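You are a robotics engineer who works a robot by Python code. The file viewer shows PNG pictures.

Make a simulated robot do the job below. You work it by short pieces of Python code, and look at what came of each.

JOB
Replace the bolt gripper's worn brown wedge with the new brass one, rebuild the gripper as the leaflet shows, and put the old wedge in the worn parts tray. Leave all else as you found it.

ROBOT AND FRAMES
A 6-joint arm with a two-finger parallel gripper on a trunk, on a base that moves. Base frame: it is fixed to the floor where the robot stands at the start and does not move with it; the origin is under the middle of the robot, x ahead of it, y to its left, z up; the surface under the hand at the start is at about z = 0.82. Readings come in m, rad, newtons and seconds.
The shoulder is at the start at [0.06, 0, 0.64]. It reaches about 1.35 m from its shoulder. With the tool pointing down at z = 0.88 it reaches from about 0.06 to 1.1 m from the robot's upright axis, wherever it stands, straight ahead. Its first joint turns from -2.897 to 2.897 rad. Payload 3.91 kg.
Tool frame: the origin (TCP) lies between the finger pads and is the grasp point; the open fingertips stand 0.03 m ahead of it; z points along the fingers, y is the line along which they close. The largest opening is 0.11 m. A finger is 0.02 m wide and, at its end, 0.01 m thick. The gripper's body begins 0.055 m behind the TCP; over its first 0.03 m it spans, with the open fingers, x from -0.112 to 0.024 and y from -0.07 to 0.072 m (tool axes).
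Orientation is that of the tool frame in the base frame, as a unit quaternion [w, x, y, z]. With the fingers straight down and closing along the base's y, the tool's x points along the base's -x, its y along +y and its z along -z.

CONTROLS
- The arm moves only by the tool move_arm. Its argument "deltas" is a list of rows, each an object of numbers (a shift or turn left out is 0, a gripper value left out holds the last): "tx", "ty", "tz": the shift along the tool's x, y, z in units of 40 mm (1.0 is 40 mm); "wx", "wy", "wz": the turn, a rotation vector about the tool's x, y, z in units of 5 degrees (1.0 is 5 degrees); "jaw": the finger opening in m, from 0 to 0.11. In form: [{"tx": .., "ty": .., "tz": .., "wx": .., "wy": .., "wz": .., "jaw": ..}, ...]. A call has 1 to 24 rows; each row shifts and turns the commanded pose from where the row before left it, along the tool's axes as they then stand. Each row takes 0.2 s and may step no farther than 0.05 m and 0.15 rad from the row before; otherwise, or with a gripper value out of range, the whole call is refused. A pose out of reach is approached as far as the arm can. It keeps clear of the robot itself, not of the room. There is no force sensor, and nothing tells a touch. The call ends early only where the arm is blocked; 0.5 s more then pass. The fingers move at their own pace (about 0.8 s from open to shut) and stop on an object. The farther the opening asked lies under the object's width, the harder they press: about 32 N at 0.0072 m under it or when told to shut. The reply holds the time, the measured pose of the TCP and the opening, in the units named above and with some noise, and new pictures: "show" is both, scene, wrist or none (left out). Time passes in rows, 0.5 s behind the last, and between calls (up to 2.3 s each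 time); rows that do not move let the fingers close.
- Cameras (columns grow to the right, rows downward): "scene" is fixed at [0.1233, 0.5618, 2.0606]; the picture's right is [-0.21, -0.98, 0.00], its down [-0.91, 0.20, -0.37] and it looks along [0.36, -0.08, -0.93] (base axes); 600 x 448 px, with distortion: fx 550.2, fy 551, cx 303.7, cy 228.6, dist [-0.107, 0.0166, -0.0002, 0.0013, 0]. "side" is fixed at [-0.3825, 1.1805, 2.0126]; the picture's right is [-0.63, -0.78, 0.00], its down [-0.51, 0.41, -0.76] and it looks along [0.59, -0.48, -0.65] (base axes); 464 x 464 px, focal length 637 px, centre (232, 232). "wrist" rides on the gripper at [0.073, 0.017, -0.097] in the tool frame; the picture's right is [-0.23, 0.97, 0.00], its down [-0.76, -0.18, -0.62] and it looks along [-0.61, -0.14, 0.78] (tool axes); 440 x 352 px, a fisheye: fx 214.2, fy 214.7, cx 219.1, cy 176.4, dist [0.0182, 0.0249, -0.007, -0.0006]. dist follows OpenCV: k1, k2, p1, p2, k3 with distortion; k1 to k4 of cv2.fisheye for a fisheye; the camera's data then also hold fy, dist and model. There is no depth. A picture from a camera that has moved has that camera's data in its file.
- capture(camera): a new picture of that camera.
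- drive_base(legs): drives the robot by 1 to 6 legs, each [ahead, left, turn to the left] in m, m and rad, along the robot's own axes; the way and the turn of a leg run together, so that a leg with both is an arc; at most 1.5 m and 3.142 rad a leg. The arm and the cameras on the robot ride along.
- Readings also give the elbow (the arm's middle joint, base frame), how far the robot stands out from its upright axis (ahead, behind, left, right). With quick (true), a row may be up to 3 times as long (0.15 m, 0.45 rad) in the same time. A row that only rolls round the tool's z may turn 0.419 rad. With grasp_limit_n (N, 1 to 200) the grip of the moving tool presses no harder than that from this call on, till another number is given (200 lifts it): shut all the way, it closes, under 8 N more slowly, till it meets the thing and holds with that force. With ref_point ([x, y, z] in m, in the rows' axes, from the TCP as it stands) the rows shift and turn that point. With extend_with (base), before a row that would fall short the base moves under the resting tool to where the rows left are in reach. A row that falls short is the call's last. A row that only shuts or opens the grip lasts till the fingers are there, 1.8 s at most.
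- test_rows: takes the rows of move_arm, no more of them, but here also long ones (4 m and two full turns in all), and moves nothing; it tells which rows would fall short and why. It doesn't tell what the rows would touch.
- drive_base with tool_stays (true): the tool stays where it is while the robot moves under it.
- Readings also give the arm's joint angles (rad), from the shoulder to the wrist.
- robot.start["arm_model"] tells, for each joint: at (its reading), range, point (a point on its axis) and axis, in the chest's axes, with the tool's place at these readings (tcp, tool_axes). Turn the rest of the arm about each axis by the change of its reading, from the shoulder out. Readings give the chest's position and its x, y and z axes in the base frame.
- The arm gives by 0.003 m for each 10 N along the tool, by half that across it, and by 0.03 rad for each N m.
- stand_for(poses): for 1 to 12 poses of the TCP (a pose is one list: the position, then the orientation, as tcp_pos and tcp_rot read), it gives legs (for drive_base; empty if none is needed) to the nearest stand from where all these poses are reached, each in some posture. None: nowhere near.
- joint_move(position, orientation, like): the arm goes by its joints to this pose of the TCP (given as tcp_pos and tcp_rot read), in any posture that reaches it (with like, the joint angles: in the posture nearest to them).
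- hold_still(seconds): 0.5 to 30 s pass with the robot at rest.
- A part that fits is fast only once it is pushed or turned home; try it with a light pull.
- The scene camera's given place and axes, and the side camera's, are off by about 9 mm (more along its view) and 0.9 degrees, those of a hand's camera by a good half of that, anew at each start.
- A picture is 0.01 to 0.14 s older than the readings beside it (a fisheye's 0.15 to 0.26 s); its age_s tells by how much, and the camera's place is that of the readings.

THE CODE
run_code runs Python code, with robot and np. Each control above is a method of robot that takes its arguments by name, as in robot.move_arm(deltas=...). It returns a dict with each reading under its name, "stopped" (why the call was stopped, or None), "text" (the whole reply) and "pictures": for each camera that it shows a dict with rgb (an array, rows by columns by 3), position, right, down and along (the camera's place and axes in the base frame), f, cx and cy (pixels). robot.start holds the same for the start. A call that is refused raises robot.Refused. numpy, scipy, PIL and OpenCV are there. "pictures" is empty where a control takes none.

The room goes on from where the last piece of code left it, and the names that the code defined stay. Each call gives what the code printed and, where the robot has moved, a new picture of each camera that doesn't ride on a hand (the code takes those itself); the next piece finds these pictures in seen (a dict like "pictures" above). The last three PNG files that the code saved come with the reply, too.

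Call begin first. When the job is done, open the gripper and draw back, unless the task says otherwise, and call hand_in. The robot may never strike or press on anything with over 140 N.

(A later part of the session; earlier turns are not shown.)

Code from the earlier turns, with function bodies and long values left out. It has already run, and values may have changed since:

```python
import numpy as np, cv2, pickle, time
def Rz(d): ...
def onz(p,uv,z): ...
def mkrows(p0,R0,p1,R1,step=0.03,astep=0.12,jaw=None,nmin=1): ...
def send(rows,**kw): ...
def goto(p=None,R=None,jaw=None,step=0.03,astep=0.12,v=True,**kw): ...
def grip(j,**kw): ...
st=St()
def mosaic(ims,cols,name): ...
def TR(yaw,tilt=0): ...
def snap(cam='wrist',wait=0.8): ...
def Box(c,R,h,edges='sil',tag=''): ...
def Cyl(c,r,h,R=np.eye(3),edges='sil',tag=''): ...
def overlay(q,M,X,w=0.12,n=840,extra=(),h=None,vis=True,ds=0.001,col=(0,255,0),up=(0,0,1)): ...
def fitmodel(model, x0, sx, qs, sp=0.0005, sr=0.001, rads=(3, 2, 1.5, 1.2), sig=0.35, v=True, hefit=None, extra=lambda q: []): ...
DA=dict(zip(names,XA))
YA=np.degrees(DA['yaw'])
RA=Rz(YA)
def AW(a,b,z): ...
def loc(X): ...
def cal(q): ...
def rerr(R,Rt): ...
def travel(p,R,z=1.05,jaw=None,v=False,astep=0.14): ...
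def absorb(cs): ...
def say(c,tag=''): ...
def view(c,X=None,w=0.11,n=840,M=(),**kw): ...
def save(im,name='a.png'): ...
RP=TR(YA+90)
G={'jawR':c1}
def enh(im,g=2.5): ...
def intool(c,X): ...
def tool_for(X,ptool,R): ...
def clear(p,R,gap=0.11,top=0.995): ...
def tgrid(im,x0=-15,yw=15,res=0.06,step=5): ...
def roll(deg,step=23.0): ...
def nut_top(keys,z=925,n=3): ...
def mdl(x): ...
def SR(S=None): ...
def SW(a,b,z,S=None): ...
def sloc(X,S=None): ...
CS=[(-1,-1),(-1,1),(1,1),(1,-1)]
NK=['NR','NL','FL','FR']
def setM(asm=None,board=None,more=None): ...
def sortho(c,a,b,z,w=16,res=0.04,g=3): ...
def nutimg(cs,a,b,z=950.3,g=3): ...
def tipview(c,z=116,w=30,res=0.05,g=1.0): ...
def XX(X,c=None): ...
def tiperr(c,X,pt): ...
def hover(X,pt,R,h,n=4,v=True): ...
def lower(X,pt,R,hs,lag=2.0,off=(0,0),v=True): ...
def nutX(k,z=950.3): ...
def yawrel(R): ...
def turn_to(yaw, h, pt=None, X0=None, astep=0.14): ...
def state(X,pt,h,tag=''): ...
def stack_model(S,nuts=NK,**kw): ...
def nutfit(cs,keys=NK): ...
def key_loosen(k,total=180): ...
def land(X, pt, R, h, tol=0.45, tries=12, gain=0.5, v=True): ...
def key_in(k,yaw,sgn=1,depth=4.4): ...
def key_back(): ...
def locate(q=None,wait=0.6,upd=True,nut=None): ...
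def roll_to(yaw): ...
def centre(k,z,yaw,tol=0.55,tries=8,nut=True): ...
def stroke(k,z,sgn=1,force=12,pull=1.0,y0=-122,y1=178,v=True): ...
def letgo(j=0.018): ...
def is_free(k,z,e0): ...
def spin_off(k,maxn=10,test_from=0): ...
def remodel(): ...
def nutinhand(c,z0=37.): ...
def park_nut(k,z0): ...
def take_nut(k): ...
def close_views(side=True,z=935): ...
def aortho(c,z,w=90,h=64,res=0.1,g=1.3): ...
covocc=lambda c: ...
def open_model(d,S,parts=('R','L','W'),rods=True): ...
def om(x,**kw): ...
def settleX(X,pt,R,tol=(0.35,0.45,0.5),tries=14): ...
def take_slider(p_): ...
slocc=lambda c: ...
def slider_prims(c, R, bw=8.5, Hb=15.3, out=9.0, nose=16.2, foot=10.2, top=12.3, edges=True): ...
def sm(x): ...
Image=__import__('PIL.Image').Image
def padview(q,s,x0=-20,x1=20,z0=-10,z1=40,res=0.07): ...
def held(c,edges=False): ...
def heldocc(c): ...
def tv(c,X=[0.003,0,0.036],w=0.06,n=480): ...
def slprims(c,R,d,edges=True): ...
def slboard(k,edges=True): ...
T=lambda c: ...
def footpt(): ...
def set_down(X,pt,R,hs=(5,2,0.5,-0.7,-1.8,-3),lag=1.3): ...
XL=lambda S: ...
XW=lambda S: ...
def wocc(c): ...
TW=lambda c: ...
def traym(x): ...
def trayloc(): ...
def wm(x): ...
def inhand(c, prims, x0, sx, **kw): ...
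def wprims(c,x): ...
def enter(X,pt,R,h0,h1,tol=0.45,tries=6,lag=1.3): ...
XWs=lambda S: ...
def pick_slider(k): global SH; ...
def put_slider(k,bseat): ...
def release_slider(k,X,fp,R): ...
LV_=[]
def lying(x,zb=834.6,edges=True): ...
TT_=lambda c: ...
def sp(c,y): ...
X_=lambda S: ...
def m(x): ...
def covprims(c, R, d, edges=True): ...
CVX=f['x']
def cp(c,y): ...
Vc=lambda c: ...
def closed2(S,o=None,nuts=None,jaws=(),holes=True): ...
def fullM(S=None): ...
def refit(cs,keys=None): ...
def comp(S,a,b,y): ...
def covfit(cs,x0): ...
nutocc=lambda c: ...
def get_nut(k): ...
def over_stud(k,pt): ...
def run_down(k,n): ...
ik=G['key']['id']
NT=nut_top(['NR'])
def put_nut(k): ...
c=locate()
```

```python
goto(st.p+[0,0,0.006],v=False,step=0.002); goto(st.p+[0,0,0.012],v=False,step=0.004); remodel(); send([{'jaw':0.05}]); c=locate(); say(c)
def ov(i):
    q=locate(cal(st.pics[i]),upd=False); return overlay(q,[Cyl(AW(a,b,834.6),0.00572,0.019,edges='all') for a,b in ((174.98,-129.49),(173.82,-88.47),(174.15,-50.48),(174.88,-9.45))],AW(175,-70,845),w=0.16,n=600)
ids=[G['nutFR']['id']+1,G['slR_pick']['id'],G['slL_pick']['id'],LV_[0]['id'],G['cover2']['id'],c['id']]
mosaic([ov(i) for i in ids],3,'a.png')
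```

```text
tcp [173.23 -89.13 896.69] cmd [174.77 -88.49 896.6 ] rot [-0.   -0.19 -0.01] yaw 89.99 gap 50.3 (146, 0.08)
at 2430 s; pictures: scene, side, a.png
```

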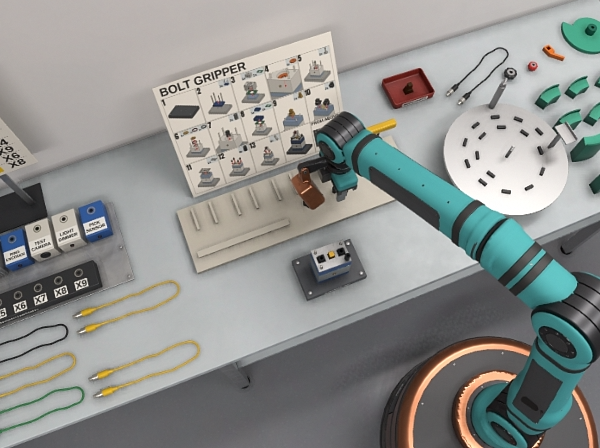

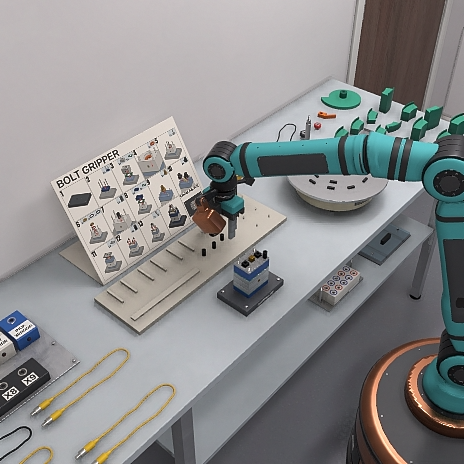

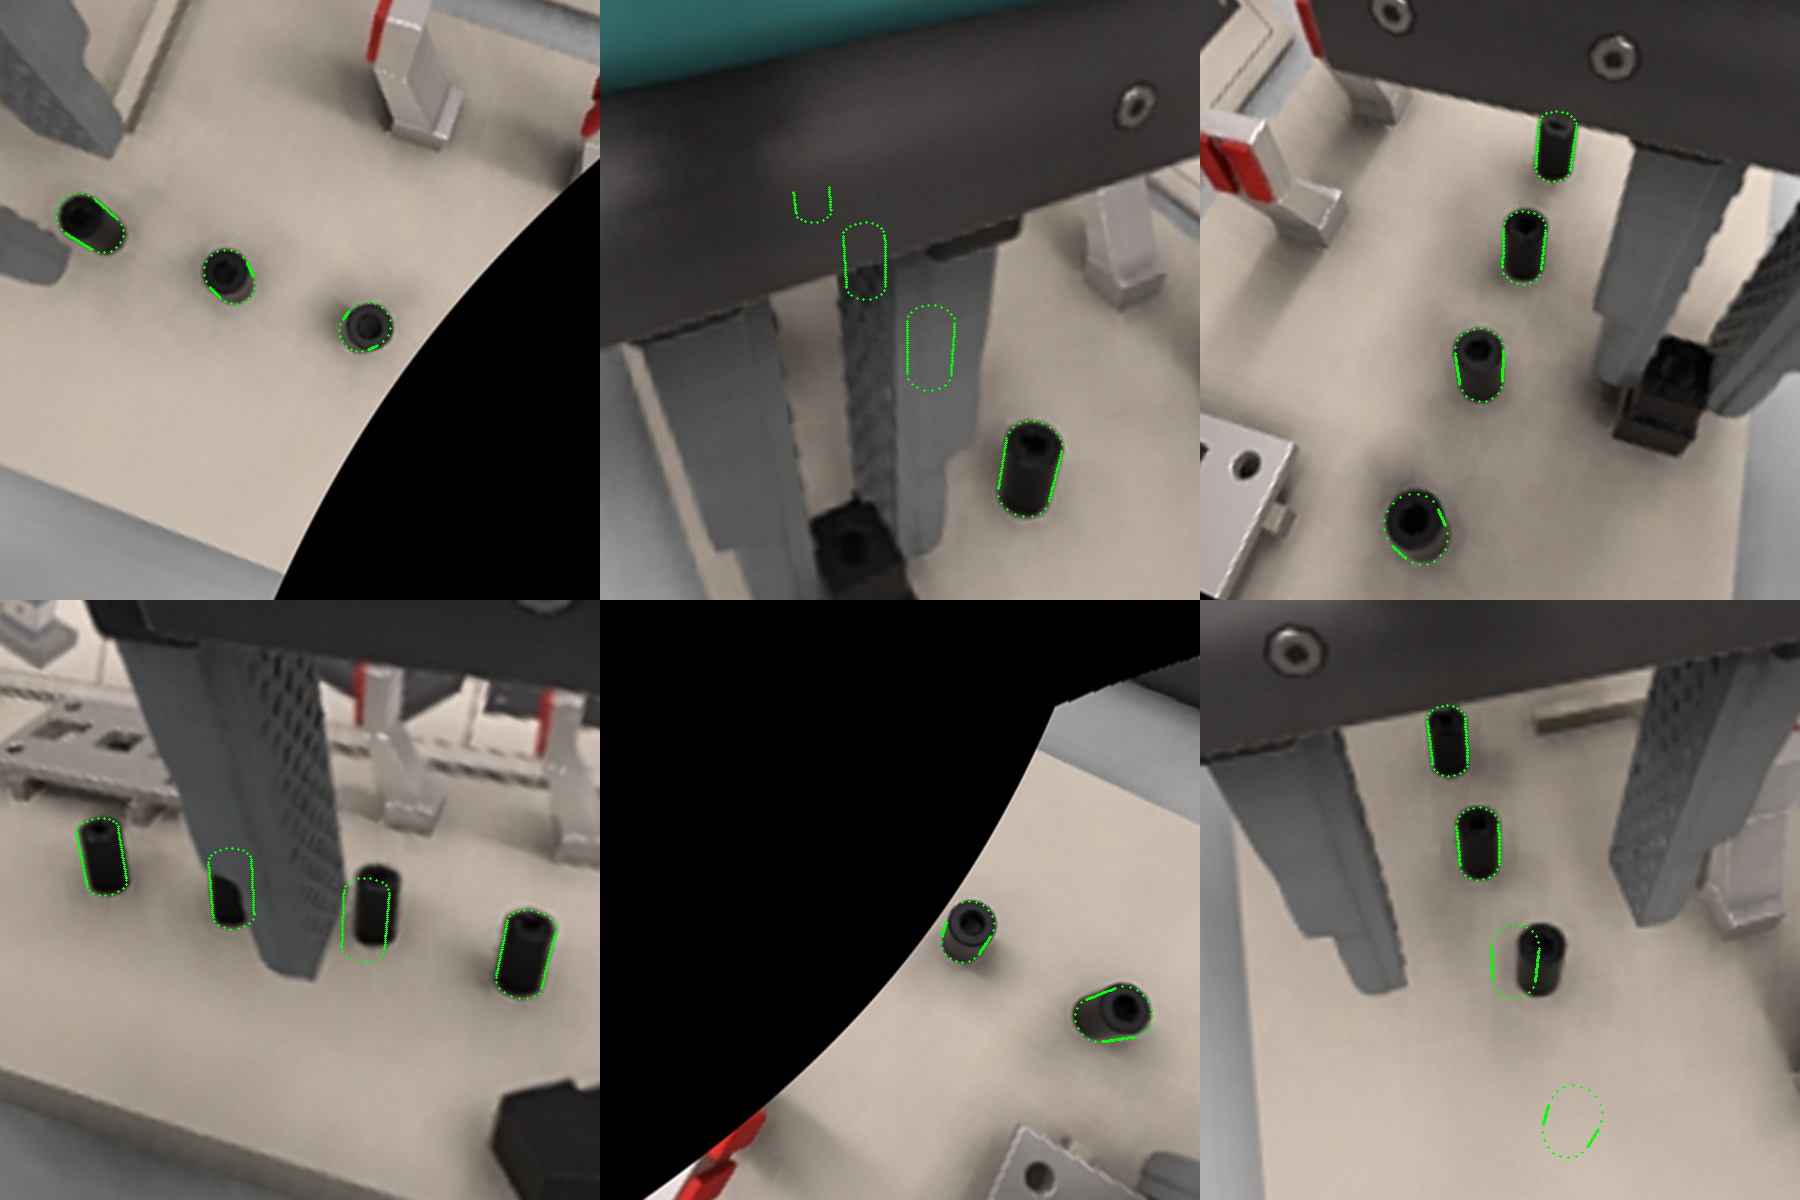

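```python
base=fullM(); nm=lambda x:[Cyl(AW(x[0],x[1],834.6),0.00572,0.019,edges='all')]
f=fitmodel(lambda x:nm(x)+base,np.array([181,-90.]),np.array([2.,2]),[c,LV_[0]],rads=(5,4,3,2,1.5,1.2)); print(f['x'])
save(overlay(f['cams'][0],nm(f['x']),AW(180,-90,845),w=0.06,n=400),'b.png')
st.stand['FL']=f['x']; remodel()
put_nut('FL')
```

```text
n 944 mad px 0.10
[180.2423 -89.6009]
stand [180.24 -89.6 ] [180.29 -89.68]
settle(1) [ 0.13 -0.27 -0.54] rot [-0.14 -0.07 -0.03] S [ 0.19 -0.01 -1.51]
in hand [-0.49  0.15 37.69 -0.21] [0.37 0.15 0.67 1.23] 25 z0 37.23 gap 11.5
Traceback (most recent call last):
  File "code157", line 5, in <module>
    put_nut('FL')
    ~~~~~~~^^^^^^
  File "code154", line 3, in put_nut
    pt,c=get_nut(k); X,R,c=over_stud(k,pt); c,e=land(X,pt,R,8,tol=0.45); st.busy=[k]; remodel()
                           ~~~~~~~~~^^^^^^
  File "code147", line 17, in over_stud
    goto(AW(125,loc(st.p)[1],895),RP,v=False,step=0.012); goto(AW(110,loc(st.p)[1]*0.6,1000),RP,v=False,step=0.014); assert st.last['finger_gap']>0.0105
                                                                                                                            ^^^^^^^^^^^^^^^^^^^^^^^^^^^^
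AssertionError
at 2450 s; pictures: scene, side, b.png
```

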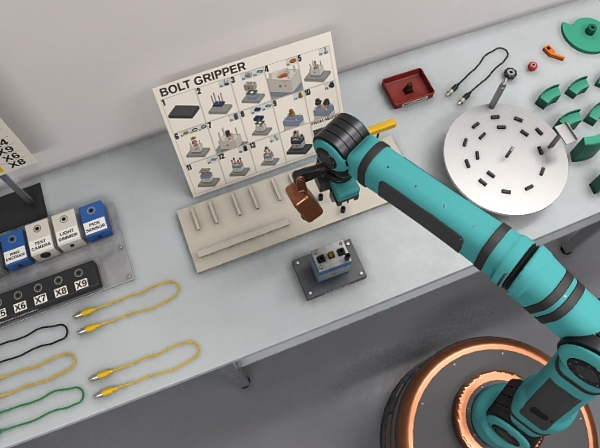

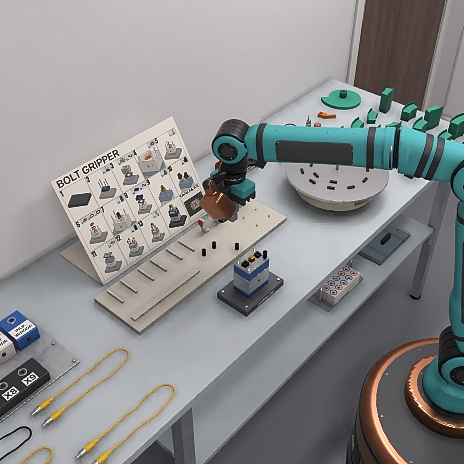

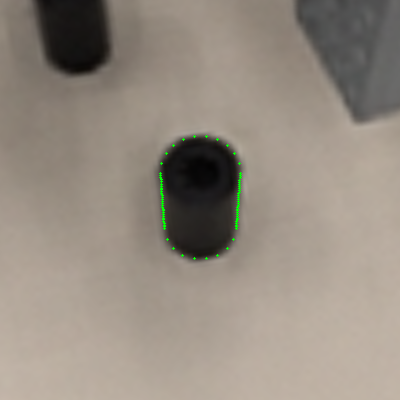

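```python
import dis,io
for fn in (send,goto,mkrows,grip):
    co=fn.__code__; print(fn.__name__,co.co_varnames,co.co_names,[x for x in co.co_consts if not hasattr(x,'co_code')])
print(mkrows(st.p,st.R,st.p+[0,0,0.02],st.R,step=0.012))
print(st.last['text'])
s=io.StringIO(); dis.dis(send,file=s); print(s.getvalue()[:5000])
q=cal(snap()); Image.fromarray(q['rgb']).resize((880,704),Image.BICUBIC).save('a.png')
```

```text
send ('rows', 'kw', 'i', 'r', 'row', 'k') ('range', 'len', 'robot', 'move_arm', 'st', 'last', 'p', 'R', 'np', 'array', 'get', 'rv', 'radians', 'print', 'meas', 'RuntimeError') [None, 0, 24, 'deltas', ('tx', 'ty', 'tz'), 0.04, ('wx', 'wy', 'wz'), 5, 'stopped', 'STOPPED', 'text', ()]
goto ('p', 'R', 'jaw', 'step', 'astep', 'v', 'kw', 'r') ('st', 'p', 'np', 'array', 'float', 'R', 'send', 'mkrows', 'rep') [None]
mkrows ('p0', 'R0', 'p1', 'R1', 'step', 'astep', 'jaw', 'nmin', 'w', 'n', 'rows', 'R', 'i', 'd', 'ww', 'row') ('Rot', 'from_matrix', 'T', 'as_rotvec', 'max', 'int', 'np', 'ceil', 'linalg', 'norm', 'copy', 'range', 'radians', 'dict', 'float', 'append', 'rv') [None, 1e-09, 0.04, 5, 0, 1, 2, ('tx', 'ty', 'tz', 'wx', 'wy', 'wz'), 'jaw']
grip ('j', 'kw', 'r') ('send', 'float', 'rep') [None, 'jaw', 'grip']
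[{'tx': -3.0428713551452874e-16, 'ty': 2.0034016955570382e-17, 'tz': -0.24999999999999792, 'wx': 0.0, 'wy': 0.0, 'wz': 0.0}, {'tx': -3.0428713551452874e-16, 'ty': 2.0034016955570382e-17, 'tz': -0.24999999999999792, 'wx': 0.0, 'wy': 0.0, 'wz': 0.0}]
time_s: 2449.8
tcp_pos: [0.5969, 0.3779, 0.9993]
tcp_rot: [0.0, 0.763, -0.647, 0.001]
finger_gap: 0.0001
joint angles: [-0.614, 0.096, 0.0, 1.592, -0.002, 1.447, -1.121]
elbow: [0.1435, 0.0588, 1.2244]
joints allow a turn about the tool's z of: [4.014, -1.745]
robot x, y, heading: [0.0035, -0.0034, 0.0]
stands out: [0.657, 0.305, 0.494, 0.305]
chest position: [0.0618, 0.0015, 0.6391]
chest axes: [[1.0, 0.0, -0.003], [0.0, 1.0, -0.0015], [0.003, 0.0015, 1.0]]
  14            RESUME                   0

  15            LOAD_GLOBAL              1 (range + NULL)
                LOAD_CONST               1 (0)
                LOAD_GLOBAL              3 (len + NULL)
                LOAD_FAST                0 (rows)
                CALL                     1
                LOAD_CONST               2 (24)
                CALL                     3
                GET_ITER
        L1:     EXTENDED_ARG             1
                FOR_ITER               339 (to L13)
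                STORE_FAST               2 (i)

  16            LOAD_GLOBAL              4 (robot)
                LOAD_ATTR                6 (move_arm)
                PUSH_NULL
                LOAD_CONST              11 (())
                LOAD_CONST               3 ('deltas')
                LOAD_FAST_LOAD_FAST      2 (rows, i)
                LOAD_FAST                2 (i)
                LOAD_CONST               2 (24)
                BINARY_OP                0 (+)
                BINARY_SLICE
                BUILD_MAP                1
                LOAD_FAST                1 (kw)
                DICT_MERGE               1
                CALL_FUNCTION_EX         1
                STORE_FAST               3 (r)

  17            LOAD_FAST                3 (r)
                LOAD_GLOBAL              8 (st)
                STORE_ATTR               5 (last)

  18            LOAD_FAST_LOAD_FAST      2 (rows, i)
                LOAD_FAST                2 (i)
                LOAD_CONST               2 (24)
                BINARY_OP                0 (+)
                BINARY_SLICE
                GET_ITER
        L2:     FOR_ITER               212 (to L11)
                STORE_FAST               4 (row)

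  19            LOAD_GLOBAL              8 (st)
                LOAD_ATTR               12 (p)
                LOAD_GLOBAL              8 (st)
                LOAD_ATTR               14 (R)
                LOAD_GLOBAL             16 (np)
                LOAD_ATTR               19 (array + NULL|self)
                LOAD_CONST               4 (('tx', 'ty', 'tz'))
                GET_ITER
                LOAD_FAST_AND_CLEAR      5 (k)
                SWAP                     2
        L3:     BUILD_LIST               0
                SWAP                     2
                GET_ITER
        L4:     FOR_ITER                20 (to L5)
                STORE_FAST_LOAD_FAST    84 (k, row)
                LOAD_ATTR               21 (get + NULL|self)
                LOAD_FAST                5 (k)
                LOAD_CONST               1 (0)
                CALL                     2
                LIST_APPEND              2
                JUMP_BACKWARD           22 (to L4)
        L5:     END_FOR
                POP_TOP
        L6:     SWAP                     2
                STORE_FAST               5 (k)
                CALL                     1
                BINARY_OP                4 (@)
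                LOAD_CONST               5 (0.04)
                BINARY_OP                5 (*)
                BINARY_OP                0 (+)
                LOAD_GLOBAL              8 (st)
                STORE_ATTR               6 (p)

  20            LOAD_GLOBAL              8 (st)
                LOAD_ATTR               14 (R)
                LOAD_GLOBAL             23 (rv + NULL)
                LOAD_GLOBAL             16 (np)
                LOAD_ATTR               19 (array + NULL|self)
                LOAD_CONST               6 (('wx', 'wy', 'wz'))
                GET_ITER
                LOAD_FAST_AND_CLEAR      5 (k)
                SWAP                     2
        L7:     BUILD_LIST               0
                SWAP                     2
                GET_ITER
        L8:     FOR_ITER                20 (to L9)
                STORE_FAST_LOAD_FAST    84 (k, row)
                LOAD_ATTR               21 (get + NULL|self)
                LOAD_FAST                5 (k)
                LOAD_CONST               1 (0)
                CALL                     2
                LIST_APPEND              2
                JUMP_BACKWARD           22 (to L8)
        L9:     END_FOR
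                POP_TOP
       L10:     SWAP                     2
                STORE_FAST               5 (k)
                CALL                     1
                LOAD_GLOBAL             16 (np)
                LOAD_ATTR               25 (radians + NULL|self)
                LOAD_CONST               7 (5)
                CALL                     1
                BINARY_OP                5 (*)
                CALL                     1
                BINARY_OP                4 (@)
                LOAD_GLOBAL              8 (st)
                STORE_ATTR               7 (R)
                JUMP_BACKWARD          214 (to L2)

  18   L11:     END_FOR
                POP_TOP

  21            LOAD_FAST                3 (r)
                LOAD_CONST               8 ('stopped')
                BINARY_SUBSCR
at 2451 s; pictures: scene, side, a.png
```

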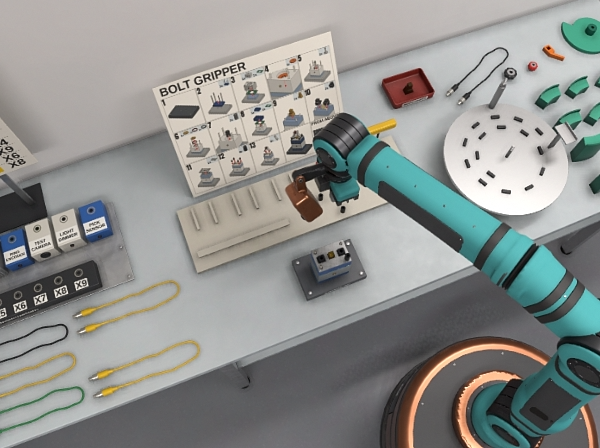

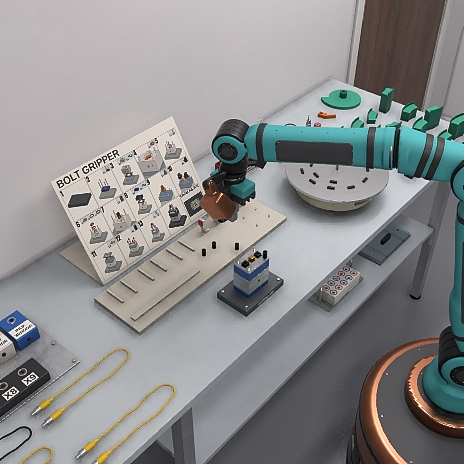

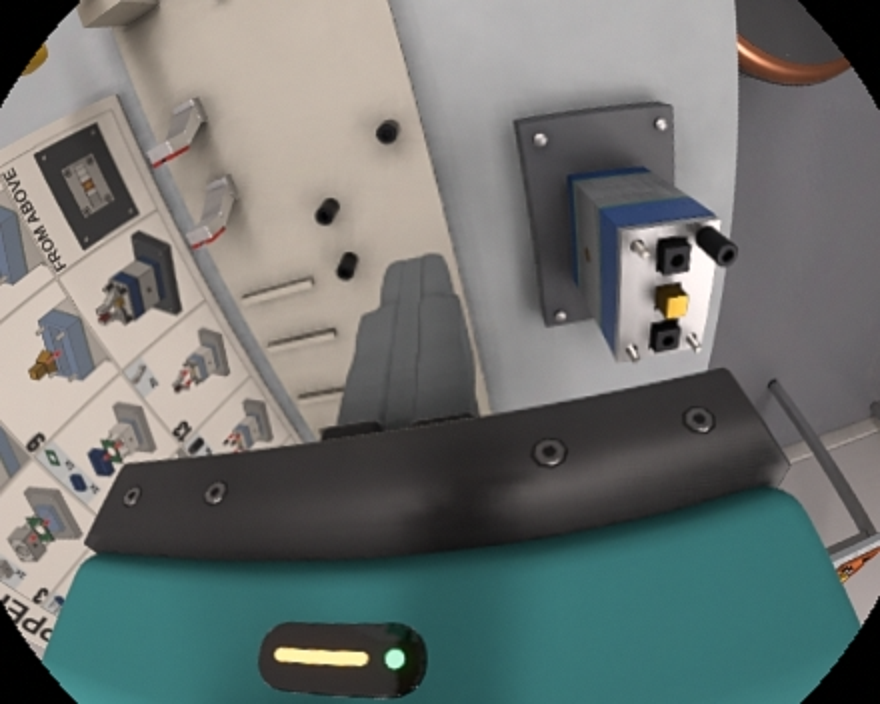

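```python
st.extra=lambda c:[]; send([{'jaw':0.05}],grasp_limit_n=200)
p=loc(onz(q,np.array([388,131])/2,0.845)).ravel(); print(p)
goto(AW(p[0]+5,p[1],905),RP,v=False); c1=locate(); absorb([c1]); goto(AW(p[0]+15,p[1]+45,900),RP,v=False); c2=locate()
base=fullM(); f=fitmodel(lambda x:nm(x)+base,p[:2],np.array([2.,2]),[c1,c2],rads=(5,4,3,2,1.5,1.2)); print(f['x']); st.stand['FL']=f['x']; remodel()
mosaic([overlay(f['cams'][0],nm(f['x']),AW(*f['x'],845),w=0.04,n=500),enh(view(f['cams'][1],X=AW(*f['x'],850),w=0.03,n=500),3),enh(view(f['cams'][1],X=AW(*st.stand['NL'],850),w=0.03,n=500),3)],3,'a.png')
```

```text
[123.23 -86.44 845.  ]
n 500 mad px 0.10
[123.7978 -87.705 ]
at 2455 s; pictures: scene, side, a.png
```

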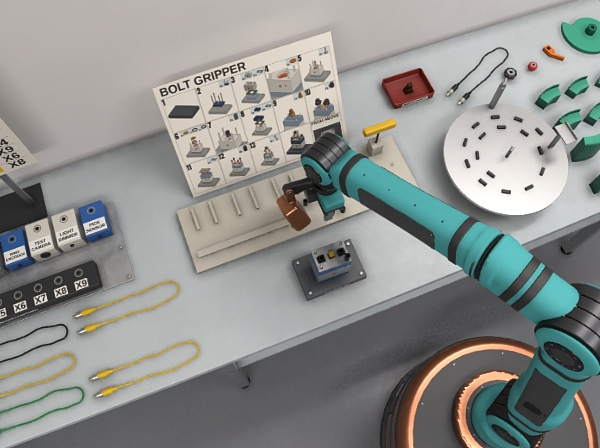

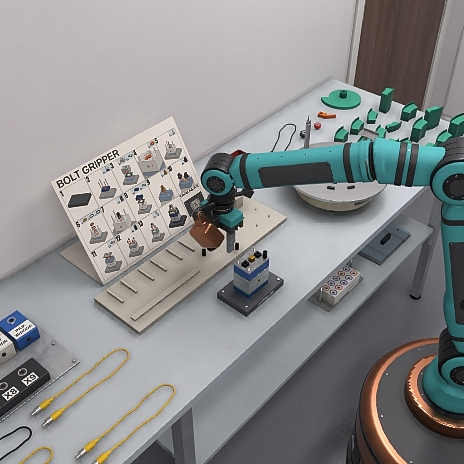

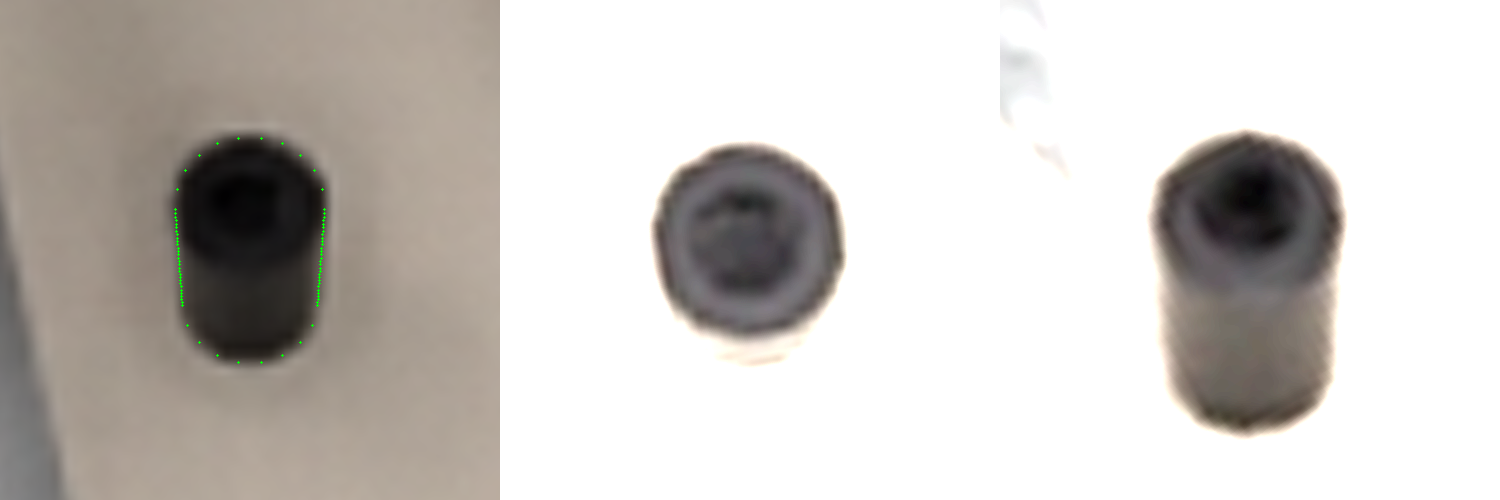

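```python
def get_nut(k):
    a,b=st.stand.pop(k); remodel(); st.extra=lambda c:[]; base=fullM()
    nm=lambda x:[Cyl(AW(x[0],x[1],834.6),0.00572,0.019,edges='all')]
    X=AW(a,b,834.6); pt=np.array([0,0.0003,0.038]); print(clear(tool_for(X,pt,RP),RP,0.02))
    if np.linalg.norm((st.p-X)[:2])>0.07: travel(tool_for(X,pt,RP)+[0,0,0.02],RP,z=1.01,jaw=0.02)
    else: goto(tool_for(X,pt,RP)+[0,0,0.02],RP,v=False)
    send([{'jaw':0.02}],grasp_limit_n=200); c=locate(); absorb([c])
    f=fitmodel(lambda x:nm(x)+base,np.array([a,b]),np.array([1.,1]),[c],v=False,rads=(4,3,2,1.5,1.2)); print('stand',np.round([a,b],2),f['x'].round(2))
    X=AW(*f['x'],834.6); m0=list(st.more); setM(more=m0+nm(f['x']))
    c=hover(X,pt,RP,13,2,v=False); c,ok=lower(X,pt,RP,[10,6,2],lag=2,v=False); assert ok; c=settleX(X,pt,RP,tol=(0.45,0.55,0.6))
    send([{'jaw':0.0}]); robot.hold_still(seconds=0.5); c=locate(); z0=intool(c,X)[2]*1000; setM(more=m0); st.extra=nutocc
    goto(st.p+[0,0,0.003],v=False,step=0.002); c=locate(); assert c['gap']>0.0095
    P0=st.p.copy()
    for d in ((-4,0,0),(4,0,0),(0,0,0),(0,0,1.5),(0,0,0)): goto(P0+RA@np.array(d)/1000,v=False,step=0.004)
    goto(st.p+[0,0,0.005],v=False,step=0.004); c=locate(); assert c['gap']>0.0095
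    x,s,n,m,t=nutinhand(c,z0); print('in hand',x.round(2),s.round(2),n,'z0 %.2f gap %.1f'%(z0,c['gap']*1000))
    return np.array([x[0],0.3,z0])/1000,c
def over_stud(k,pt):
    R=TR(YA+178); X=nutX(k,934.5); b=loc(st.p)[1]
    P1=AW(128,b,885); P2=AW(110,b*0.7,998); P3=np.r_[tool_for(XX(X),pt,R)[:2],0.998]
    send(mkrows(st.p,st.R,P1,RP,step=0.014)+mkrows(P1,RP,P2,RP,step=0.018)+mkrows(P2,RP,P3,R,step=0.016,astep=0.14)); assert st.last['finger_gap']>0.0095
    c=locate(); absorb([c]); c=hover(X,pt,R,11,2); return X,R,c
put_nut('FL')
```

```text
{'table': 0.008, 'asm': 0.013, 'leaf': 0.129, 'key': 0.084, 'turn': 0.141}
stand [123.8 -87.7] [123.37 -87.51]
settle(5) [ 0.05  0.21 -0.48] rot [ 0.36  0.   -0.02] S [ 0.19 -0.01 -1.51]
in hand [-0.1   0.11 37.79  0.18] [0.36 0.15 0.67 1.23] 23 z0 37.36 gap 11.0
hover mean [-0.01  0.11 -0.88] sd [0.73 0.32 0.53] rot [ 0.1  -0.14  0.31] 625 [0.16 0.16 0.17] S [ 0.93 -0.3  -1.52]
land(3) [-0.09 -0.1   0.34]
h 5.5 tip [-0.4   0.37  5.32] lag -0.2 rot [ 0.06 -0.1   0.29] gap 11.0 S [ 0.82 -0.28 -1.71]
h 3 tip [-0.11  0.48  2.21] lag -0.8 rot [ 0.14 -0.03  0.28] gap 11.0 S [ 0.77 -0.38 -1.67]
h 1 tip [-0.36  0.55  0.73] lag -0.3 rot [ 0.12 -0.07  0.29] gap 11.0 S [ 0.81 -0.39 -1.6 ]
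h -1.2 tip [-0.59  0.29 -0.48] lag 0.7 rot [ 0.13 -0.09  0.32] gap 11.0 S [ 0.78 -0.04 -1.41]
push [-0.56  0.26 -0.5 ]
after [-0.41  0.49 -1.44] [-0.12 -0.42 -1.56] gap 11.0
pull 2.2 -> [-0.4   0.32 -1.71]
FL start [ 0.27 -0.31  0.41] 2 nut h 2.71 gap 11.1 11.3 end [-0.24  1.81 -0.32] rot [-0.01 -0.54 -0.11] S [-0.39 -0.34 -1.94]
FL start [ 0.01 -0.52 -0.51] 4 nut h 2.24 gap 11.4 11.2 end [-0.45  0.18 -0.98] rot [-0.32 -0.08  0.47] S [ 0.08 -0.34 -1.39]
FL start [-0.23 -0.54  0.49] 8 nut h 1.35 gap 11.1 11.1 end [-0.76 -0.27 -0.58] rot [ 0.08 -0.31  0.07] S [-0.24 -0.46 -1.27]
FL start [-0.06 -0.55  0.68] 2 nut h 1.35 gap 11.2 11.3 end [-0.62 -0.06 -1.09] rot [-0.05 -0.31  0.34] S [-0.05 -0.67 -1.75]
FL start [ 0.1  -0.11 -0.22] 3 nut h 1.35 gap 11.1 11.7 end [-0.53 -0.07 -1.07] rot [-0.09 -0.25 -0.06] S [-0.08 -0.74 -1.45]
FL height 0.40
at 2575 s; pictures: scene, side, a.png
```

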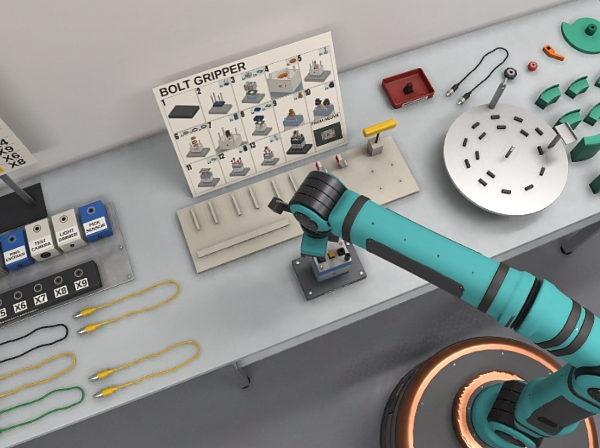

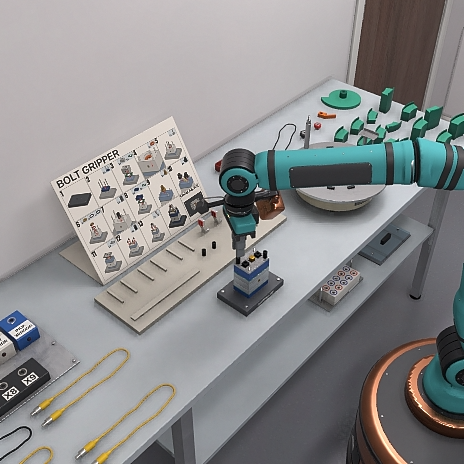

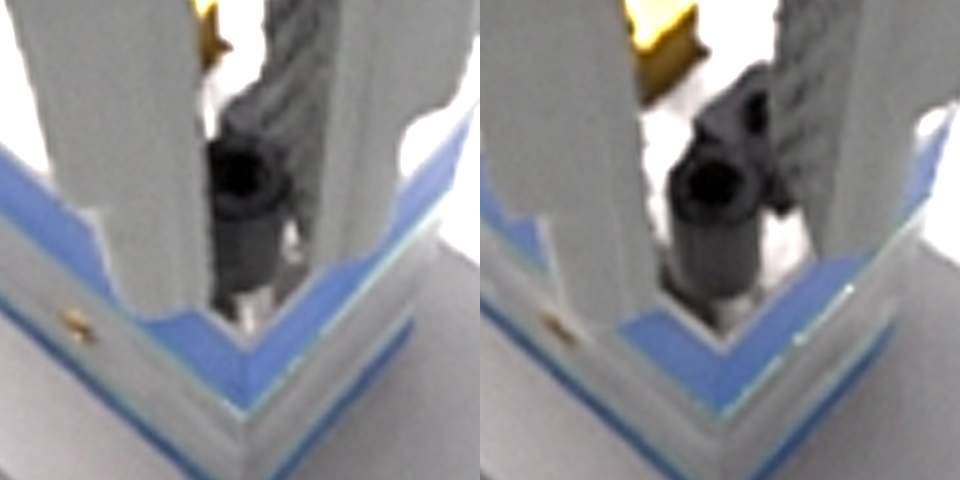

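```python
put_nut('NL')
```

```text
{'table': 0.008, 'asm': 0.063, 'leaf': 0.085, 'key': 0.078, 'turn': 0.185}
stand [174.15 -50.48] [174.21 -50.28]
settle(2) [ 0.05 -0.44 -0.47] rot [ 0.14 -0.02  0.23] S [-0.29 -0.43 -1.4 ]
in hand [-0.71  0.17 37.89 -0.2 ] [0.37 0.15 0.67 1.21] 25 z0 37.37 gap 11.1
hover mean [-0.32 -0.47  0.34] sd [0.01 0.37 0.38] rot [0.08 0.24 0.33] 676 [0.16 0.15 0.12] S [ 0.85 -0.68 -1.45]
land(2) [ 0.15  0.26 -0.14]
h 5.5 tip [0.02 0.48 6.51] lag 1.0 rot [0.08 0.29 0.37] gap 11.1 S [ 1.04 -0.69 -1.39]
h 3 tip [-0.56  0.7   2.96] lag -0.0 rot [0.08 0.21 0.32] gap 11.1 S [ 0.77 -0.79 -1.51]
h 1 tip [-0.57  0.17 -0.13] lag -1.1 rot [0.06 0.09 0.3 ] gap 11.1 S [ 0.89 -0.43 -1.63]
h -1.2 tip [-0.62  0.15 -0.26] lag 0.9 rot [0.08 0.2  0.32] gap 11.1 S [ 0.83 -0.29 -1.62]
after [-0.25 -0.11 -0.31] [ 0.41 -0.24 -1.55] gap 11.1
pull 2.2 -> [-0.23 -0.14 -0.26]
NL start [-0.26 -0.43  0.81] 3 nut h 3.13 gap 11.1 10.8 end [-0.06  0.67  0.31] rot [-0.15  0.27  0.18] S [-0.08 -0.4  -0.51]
NL start [-0.53 -0.13 -0.28] 1 nut h 2.37 gap 11.4 11.3 end [-0.32  0.36 -0.99] rot [-0.14 -0.08  0.15] S [-0.3  -0.28 -0.64]
NL start [-0.25 -0.1  -0.49] 2 nut h 1.78 gap 11.2 11.1 end [-0.08  0.72 -0.66] rot [-0.11 -0.03  0.34] S [-0.37 -0.58 -0.12]
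NL start [-0.   -0.13  0.32] 2 nut h 1.21 gap 10.8 10.8 end [ 0.28  1.25 -0.11] rot [ 0.04 -0.12  0.24] S [-0.39 -0.68 -0.36]
NL start [-0.39 -0.1   0.1 ] 1 nut h 0.89 gap 11.1 11.1 end [-0.11  0.58  0.4 ] rot [-0.19  0.    0.26] S [-0.31 -0.66 -0.47]
NL height 0.74
at 2681 s; pictures: scene, side, a.png
```

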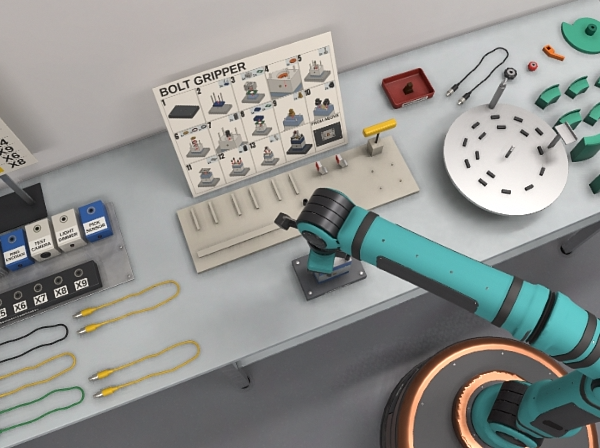

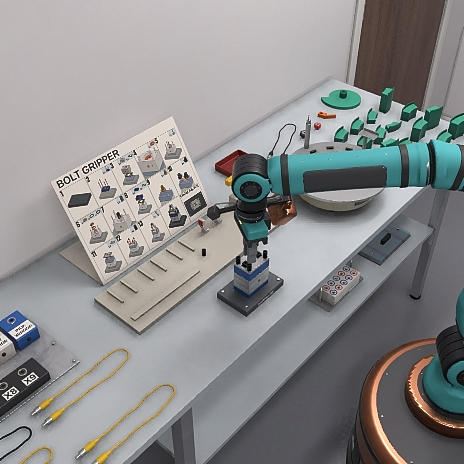

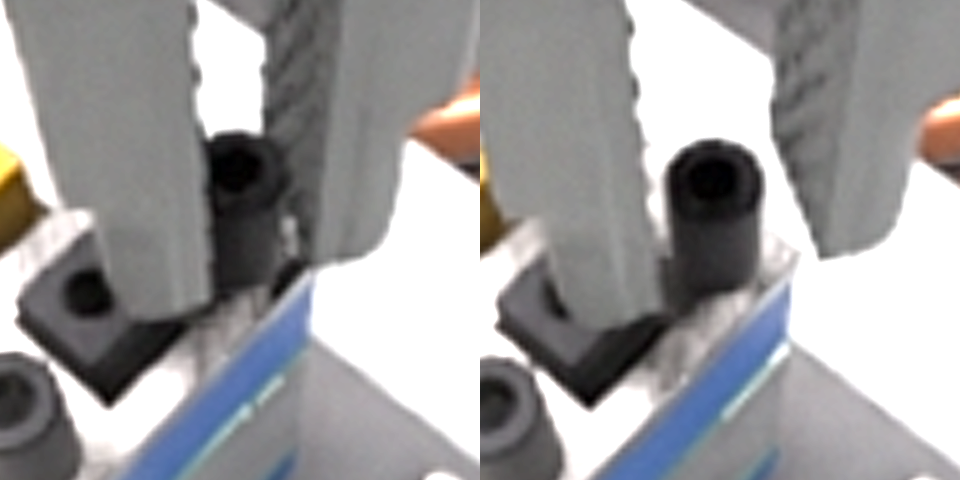

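```python
put_nut('FR')
```

```text
{'table': 0.008, 'asm': 0.064, 'leaf': 0.085, 'key': 0.105, 'turn': 0.224}
stand [174.88  -9.45] [174.76 -10.09]
settle(5) [-0.33 -0.05  0.44] rot [0.05 0.   0.38] S [-0.32 -0.63 -0.43]
in hand [-0.33  0.11 38.6   0.08] [0.37 0.15 0.68 1.24] 25 z0 38.25 gap 10.7
hover mean [-1.34 -0.89  0.23] sd [0.33 0.15 0.01] rot [-0.12 -0.1  -0.13] 615 [0.17 0.15 0.18] S [ 0.83 -0.66 -0.53]
land(8) [-0.21 -0.17  0.57]
h 5.5 tip [ 0.24 -0.28  6.11] lag 0.6 rot [-0.16 -0.19 -0.16] gap 10.7 S [ 0.63 -0.52 -0.55]
h 3 tip [-0.14  0.11  3.22] lag 0.2 rot [-0.14 -0.13 -0.18] gap 10.7 S [ 0.74 -0.55 -0.66]
h 1 tip [-0.04  0.09  2.03] lag 1.0 rot [-0.12 -0.   -0.14] gap 10.7 S [ 0.77 -0.53 -0.59]
h -1.2 tip [-0.66  0.18 -0.54] lag 0.7 rot [-0.04 -0.12 -0.16] gap 10.7 S [ 0.9  -0.65 -0.54]
push [-0.65  0.15 -0.57]
after [-0.22 -0.32 -1.15] [ 0.5  -0.43 -0.39] gap 10.7
pull 2.2 -> [-0.22 -0.23 -0.87]
FR start [0.27 0.06 0.05] 5 nut h 4.19 gap 11.2 11.2 end [-0.18  0.61 -1.04] rot [-0.41 -0.21 -0.02] S [ 0.48 -0.05 -0.57]
FR start [-0.11 -0.4  -0.43] 2 nut h 4.27 gap 11.3 11.3 end [-0.35  0.29 -1.37] rot [-0.25 -0.38 -0.01] S [ 0.38 -0.48 -1.09]
FR start [-0.11 -0.13 -0.66] 1 nut h 4.25 gap 11.3 11.3 end [-0.35  0.2  -0.89] rot [-0.06 -0.19  0.04] S [ 0.58 -0.5  -1.41]
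FR start [ 0.16 -0.03 -0.51] 1 nut h 4.08 gap 11.4 11.6 end [-0.41 -0.02 -0.06] rot [-0.33 -0.12  0.04] S [ 0.58 -0.5  -1.49]
FR start [-0.03  0.17 -0.92] 6 nut h 4.19 gap 11.6 11.5 end [-0.57 -0.09 -0.72] rot [-0.15 -0.35 -0.33] S [ 0.42 -0.59 -1.55]
FR height 0.70
at 2811 s; pictures: scene, side, a.png
```

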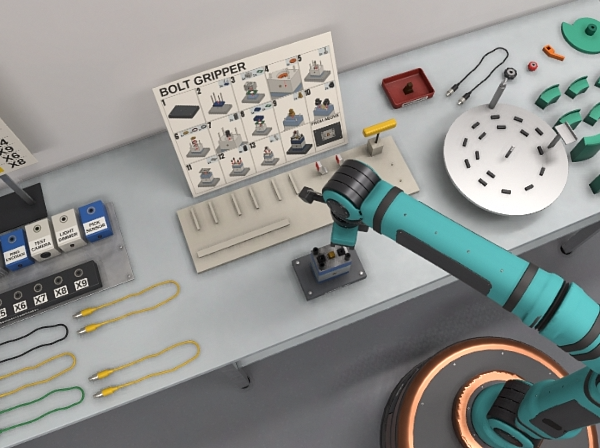

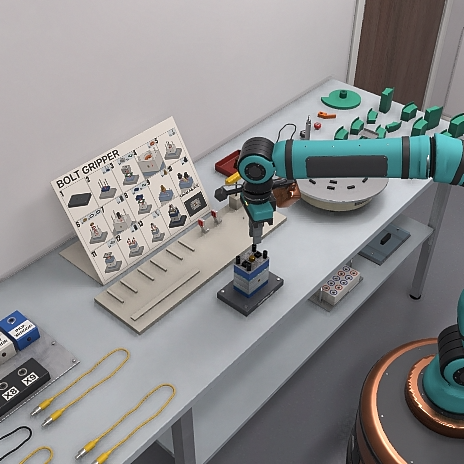

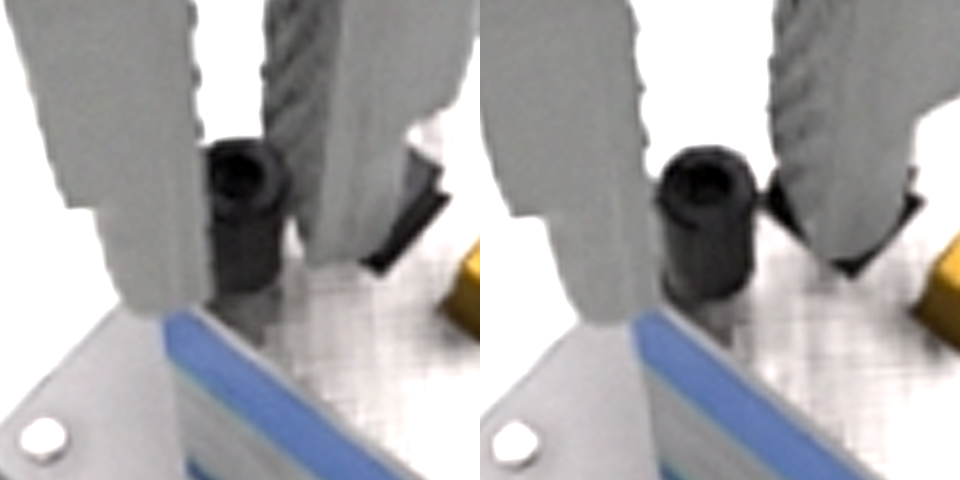

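```python
def nut_views():
    out=[]; send([{'jaw':0.11}],grasp_limit_n=200)
    for yaw,pts in ((90,[(-1,12,971),(1,7,973)]),(0,[(15,-4,973),(11,0,970)]),(-90,[(-3,-12,970),(1,-10,972)])):
        R=TR(YA+yaw); travel(AW(*pts[0])+[0,0,0.03],R,z=1.0); c=locate(); absorb([c])
        for p_ in pts: goto(AW(*p_),R,v=False,step=0.015); out.append(locate())
        goto(st.p+[0,0,0.03],v=False)
    for yaw,tilt,p_ in ((0,40,(-40,0,985)),(90,35,(0,-45,990)),(-90,35,(0,45,990))):
        R=TR(YA+yaw,tilt); goto(AW(0,0,1025),TR(YA+yaw),v=False); goto(AW(*p_),R,v=False); out.append(locate()); goto(AW(0,0,1025),TR(YA+yaw),v=False)
    return out
def heights(cs,x0=0.5):
    occ=[Box(AW(0,0,886),RA,np.array([26.5,38.5,45.5])/1000,None),Box(AW(0,0,936),RA,np.array([7.5,31,7])/1000,None),Box(AW(0,0,830.47),RA,[DA['pa'],DA['pb'],.01],'top','plate')]+st.BM
    def m(x):
        M=covprims(AW(x[0],x[1],x[3]),RA@Rz(x[2]),CVX[4:])[:1]
        for i,(sa,sb) in enumerate(CS): M.append(Cyl(SW(sa*17.91,sb*29.89,931.3+x[7+i],x[4:7]),0.00572,0.01896,edges='all',tag='nut'))
        return M+occ
    S=cs[0]['S'] if 'S' in cs[0] else np.array([0,-0.4,-0.4])
    f=fitmodel(m,np.r_[S,932,S,[x0]*4],np.r_[np.ones(7),[1.5]*4],cs,rads=(3,2,1.5,1.2),v=False); return f['x'].round(2),f
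NV=nut_views()
old=[cal(st.pics[i]) for i in range(270,282)]
print('tight then',heights(old,0)[0]); print('now',heights(NV[:6])[0]); x,f=heights(NV); print('now+side',x, NK)
mosaic([enh(view(c,X=AW(0,0,938),w=0.1,n=640),1.3) for c in NV[6:]],3,'a.png')
```

```text
tight then [ -0.16   0.08   0.2  931.81   0.03  -0.08   0.12   0.63   0.62   0.53   0.53]
now [ -0.03  -0.22  -1.2  932.21   0.3   -0.38  -1.43   1.06   1.04   0.98   0.95]
now+side [  0.07  -0.28  -1.24 931.9    0.33  -0.43  -1.43   1.02   0.96   0.98   0.9 ] ['NR', 'NL', 'FL', 'FR']
at 2860 s; pictures: scene, side, a.png
```

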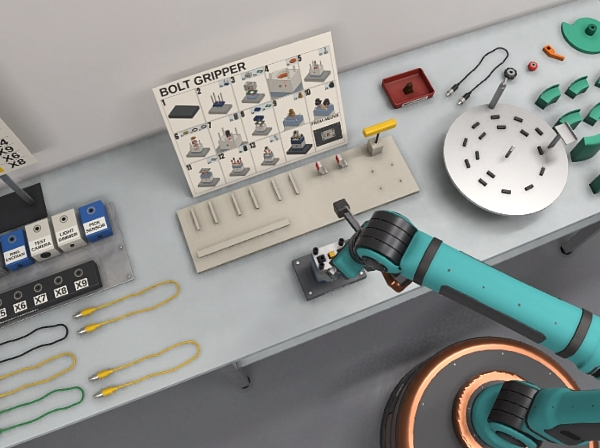

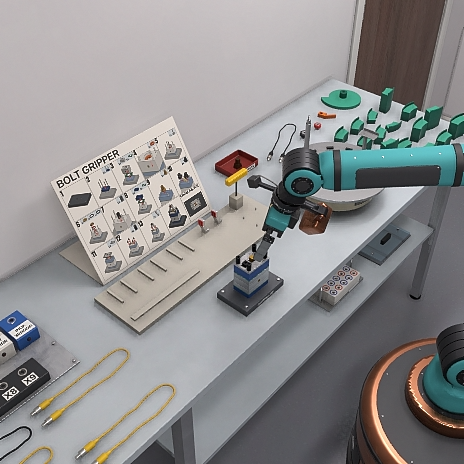

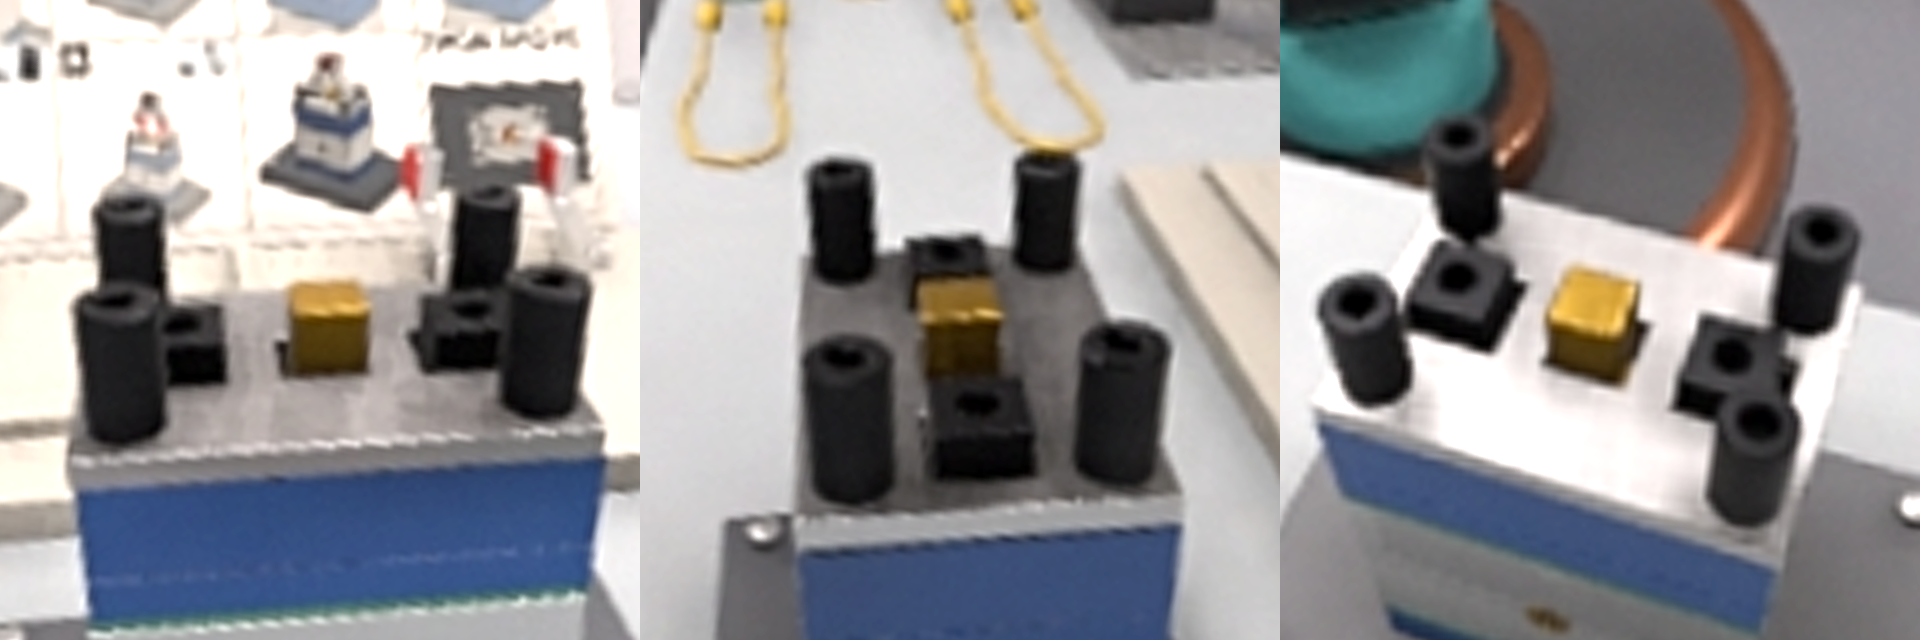

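```python
print(st.last['text']); 
for c in NV[6:]: say(c); print(np.round(RA.T@c['tR'],2), loc(st.pics[c['id']]['cmd'][0]), st.pics[c['id']]['q'])
q=cal(snap()); print(loc(q['tp']),np.round(RA.T@q['tR'],3),clear(q['tp'],q['tR'],0.11))
Image.fromarray(q['rgb']).resize((880,704),Image.BICUBIC).save('a.png')
```

```text
time_s: 2860.4
tcp_pos: [0.4493, 0.3953, 1.0259]
tcp_rot: [-0.049, 0.934, 0.311, 0.168]
finger_gap: 0.1096
joint angles: [-0.82, -0.19, 0.0, 1.866, -0.08, 1.122, -2.943]
elbow: [0.0159, -0.0461, 1.2305]
joints allow a turn about the tool's z of: [5.934, 0.0]
robot x, y, heading: [0.0035, -0.0034, 0.0]
stands out: [0.506, 0.305, 0.457, 0.305]
chest position: [0.0617, 0.0003, 0.6404]
chest axes: [[1.0, 0.0, -0.0018], [0.0, 1.0, -0.0009], [0.0018, 0.0009, 1.0]]
 tcp [-40.29  -1.13 983.79] cmd [-40.  -0. 985.] rot [-0.23  0.14 -0.18] yaw 0.02 gap 109.6 (1284, 0.17)
[[-0.77  0.    0.64]
 [-0.    1.   -0.01]
 [-0.64 -0.   -0.77]] [-40.  -0. 985.] [-0.993, -0.222, 0.0, 2.035, -0.639, 0.925, 1.119]
 tcp [  1.37 -45.62 989.41] cmd [ -0. -45. 990.] rot [-0.24  0.28 -0.25] yaw 89.55 gap 109.6 (1407, 0.13)
[[-0.01 -1.   -0.  ]
 [-0.82  0.    0.57]
 [-0.57  0.   -0.82]] [ -0. -45. 990.] [-0.515, -0.133, 0.0, 1.925, 0.614, 1.189, -1.407]
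 tcp [  15.37   12.09 1007.77] cmd [  0.  45. 990.] rot [ 17.48 -11.87 -62.06] yaw 206.84 gap 109.6 (611, 0.16)
[[ 0.86  0.46 -0.22]
 [ 0.44 -0.89 -0.13]
 [-0.26  0.02 -0.97]] [  0.  45. 990.] [-0.771, 0.105, 0.0, 1.581, 0.017, 1.714, -3.004]
[ -32.95  -11.12 1026.44] [[ 0.834  0.458  0.308]
 [ 0.435 -0.889  0.146]
 [ 0.34   0.012 -0.94 ]] {'table': 0.159, 'asm': 0.05, 'leaf': 0.327, 'key': 0.265, 'turn': 0.199}
at 2861 s; pictures: scene, side, a.png
```

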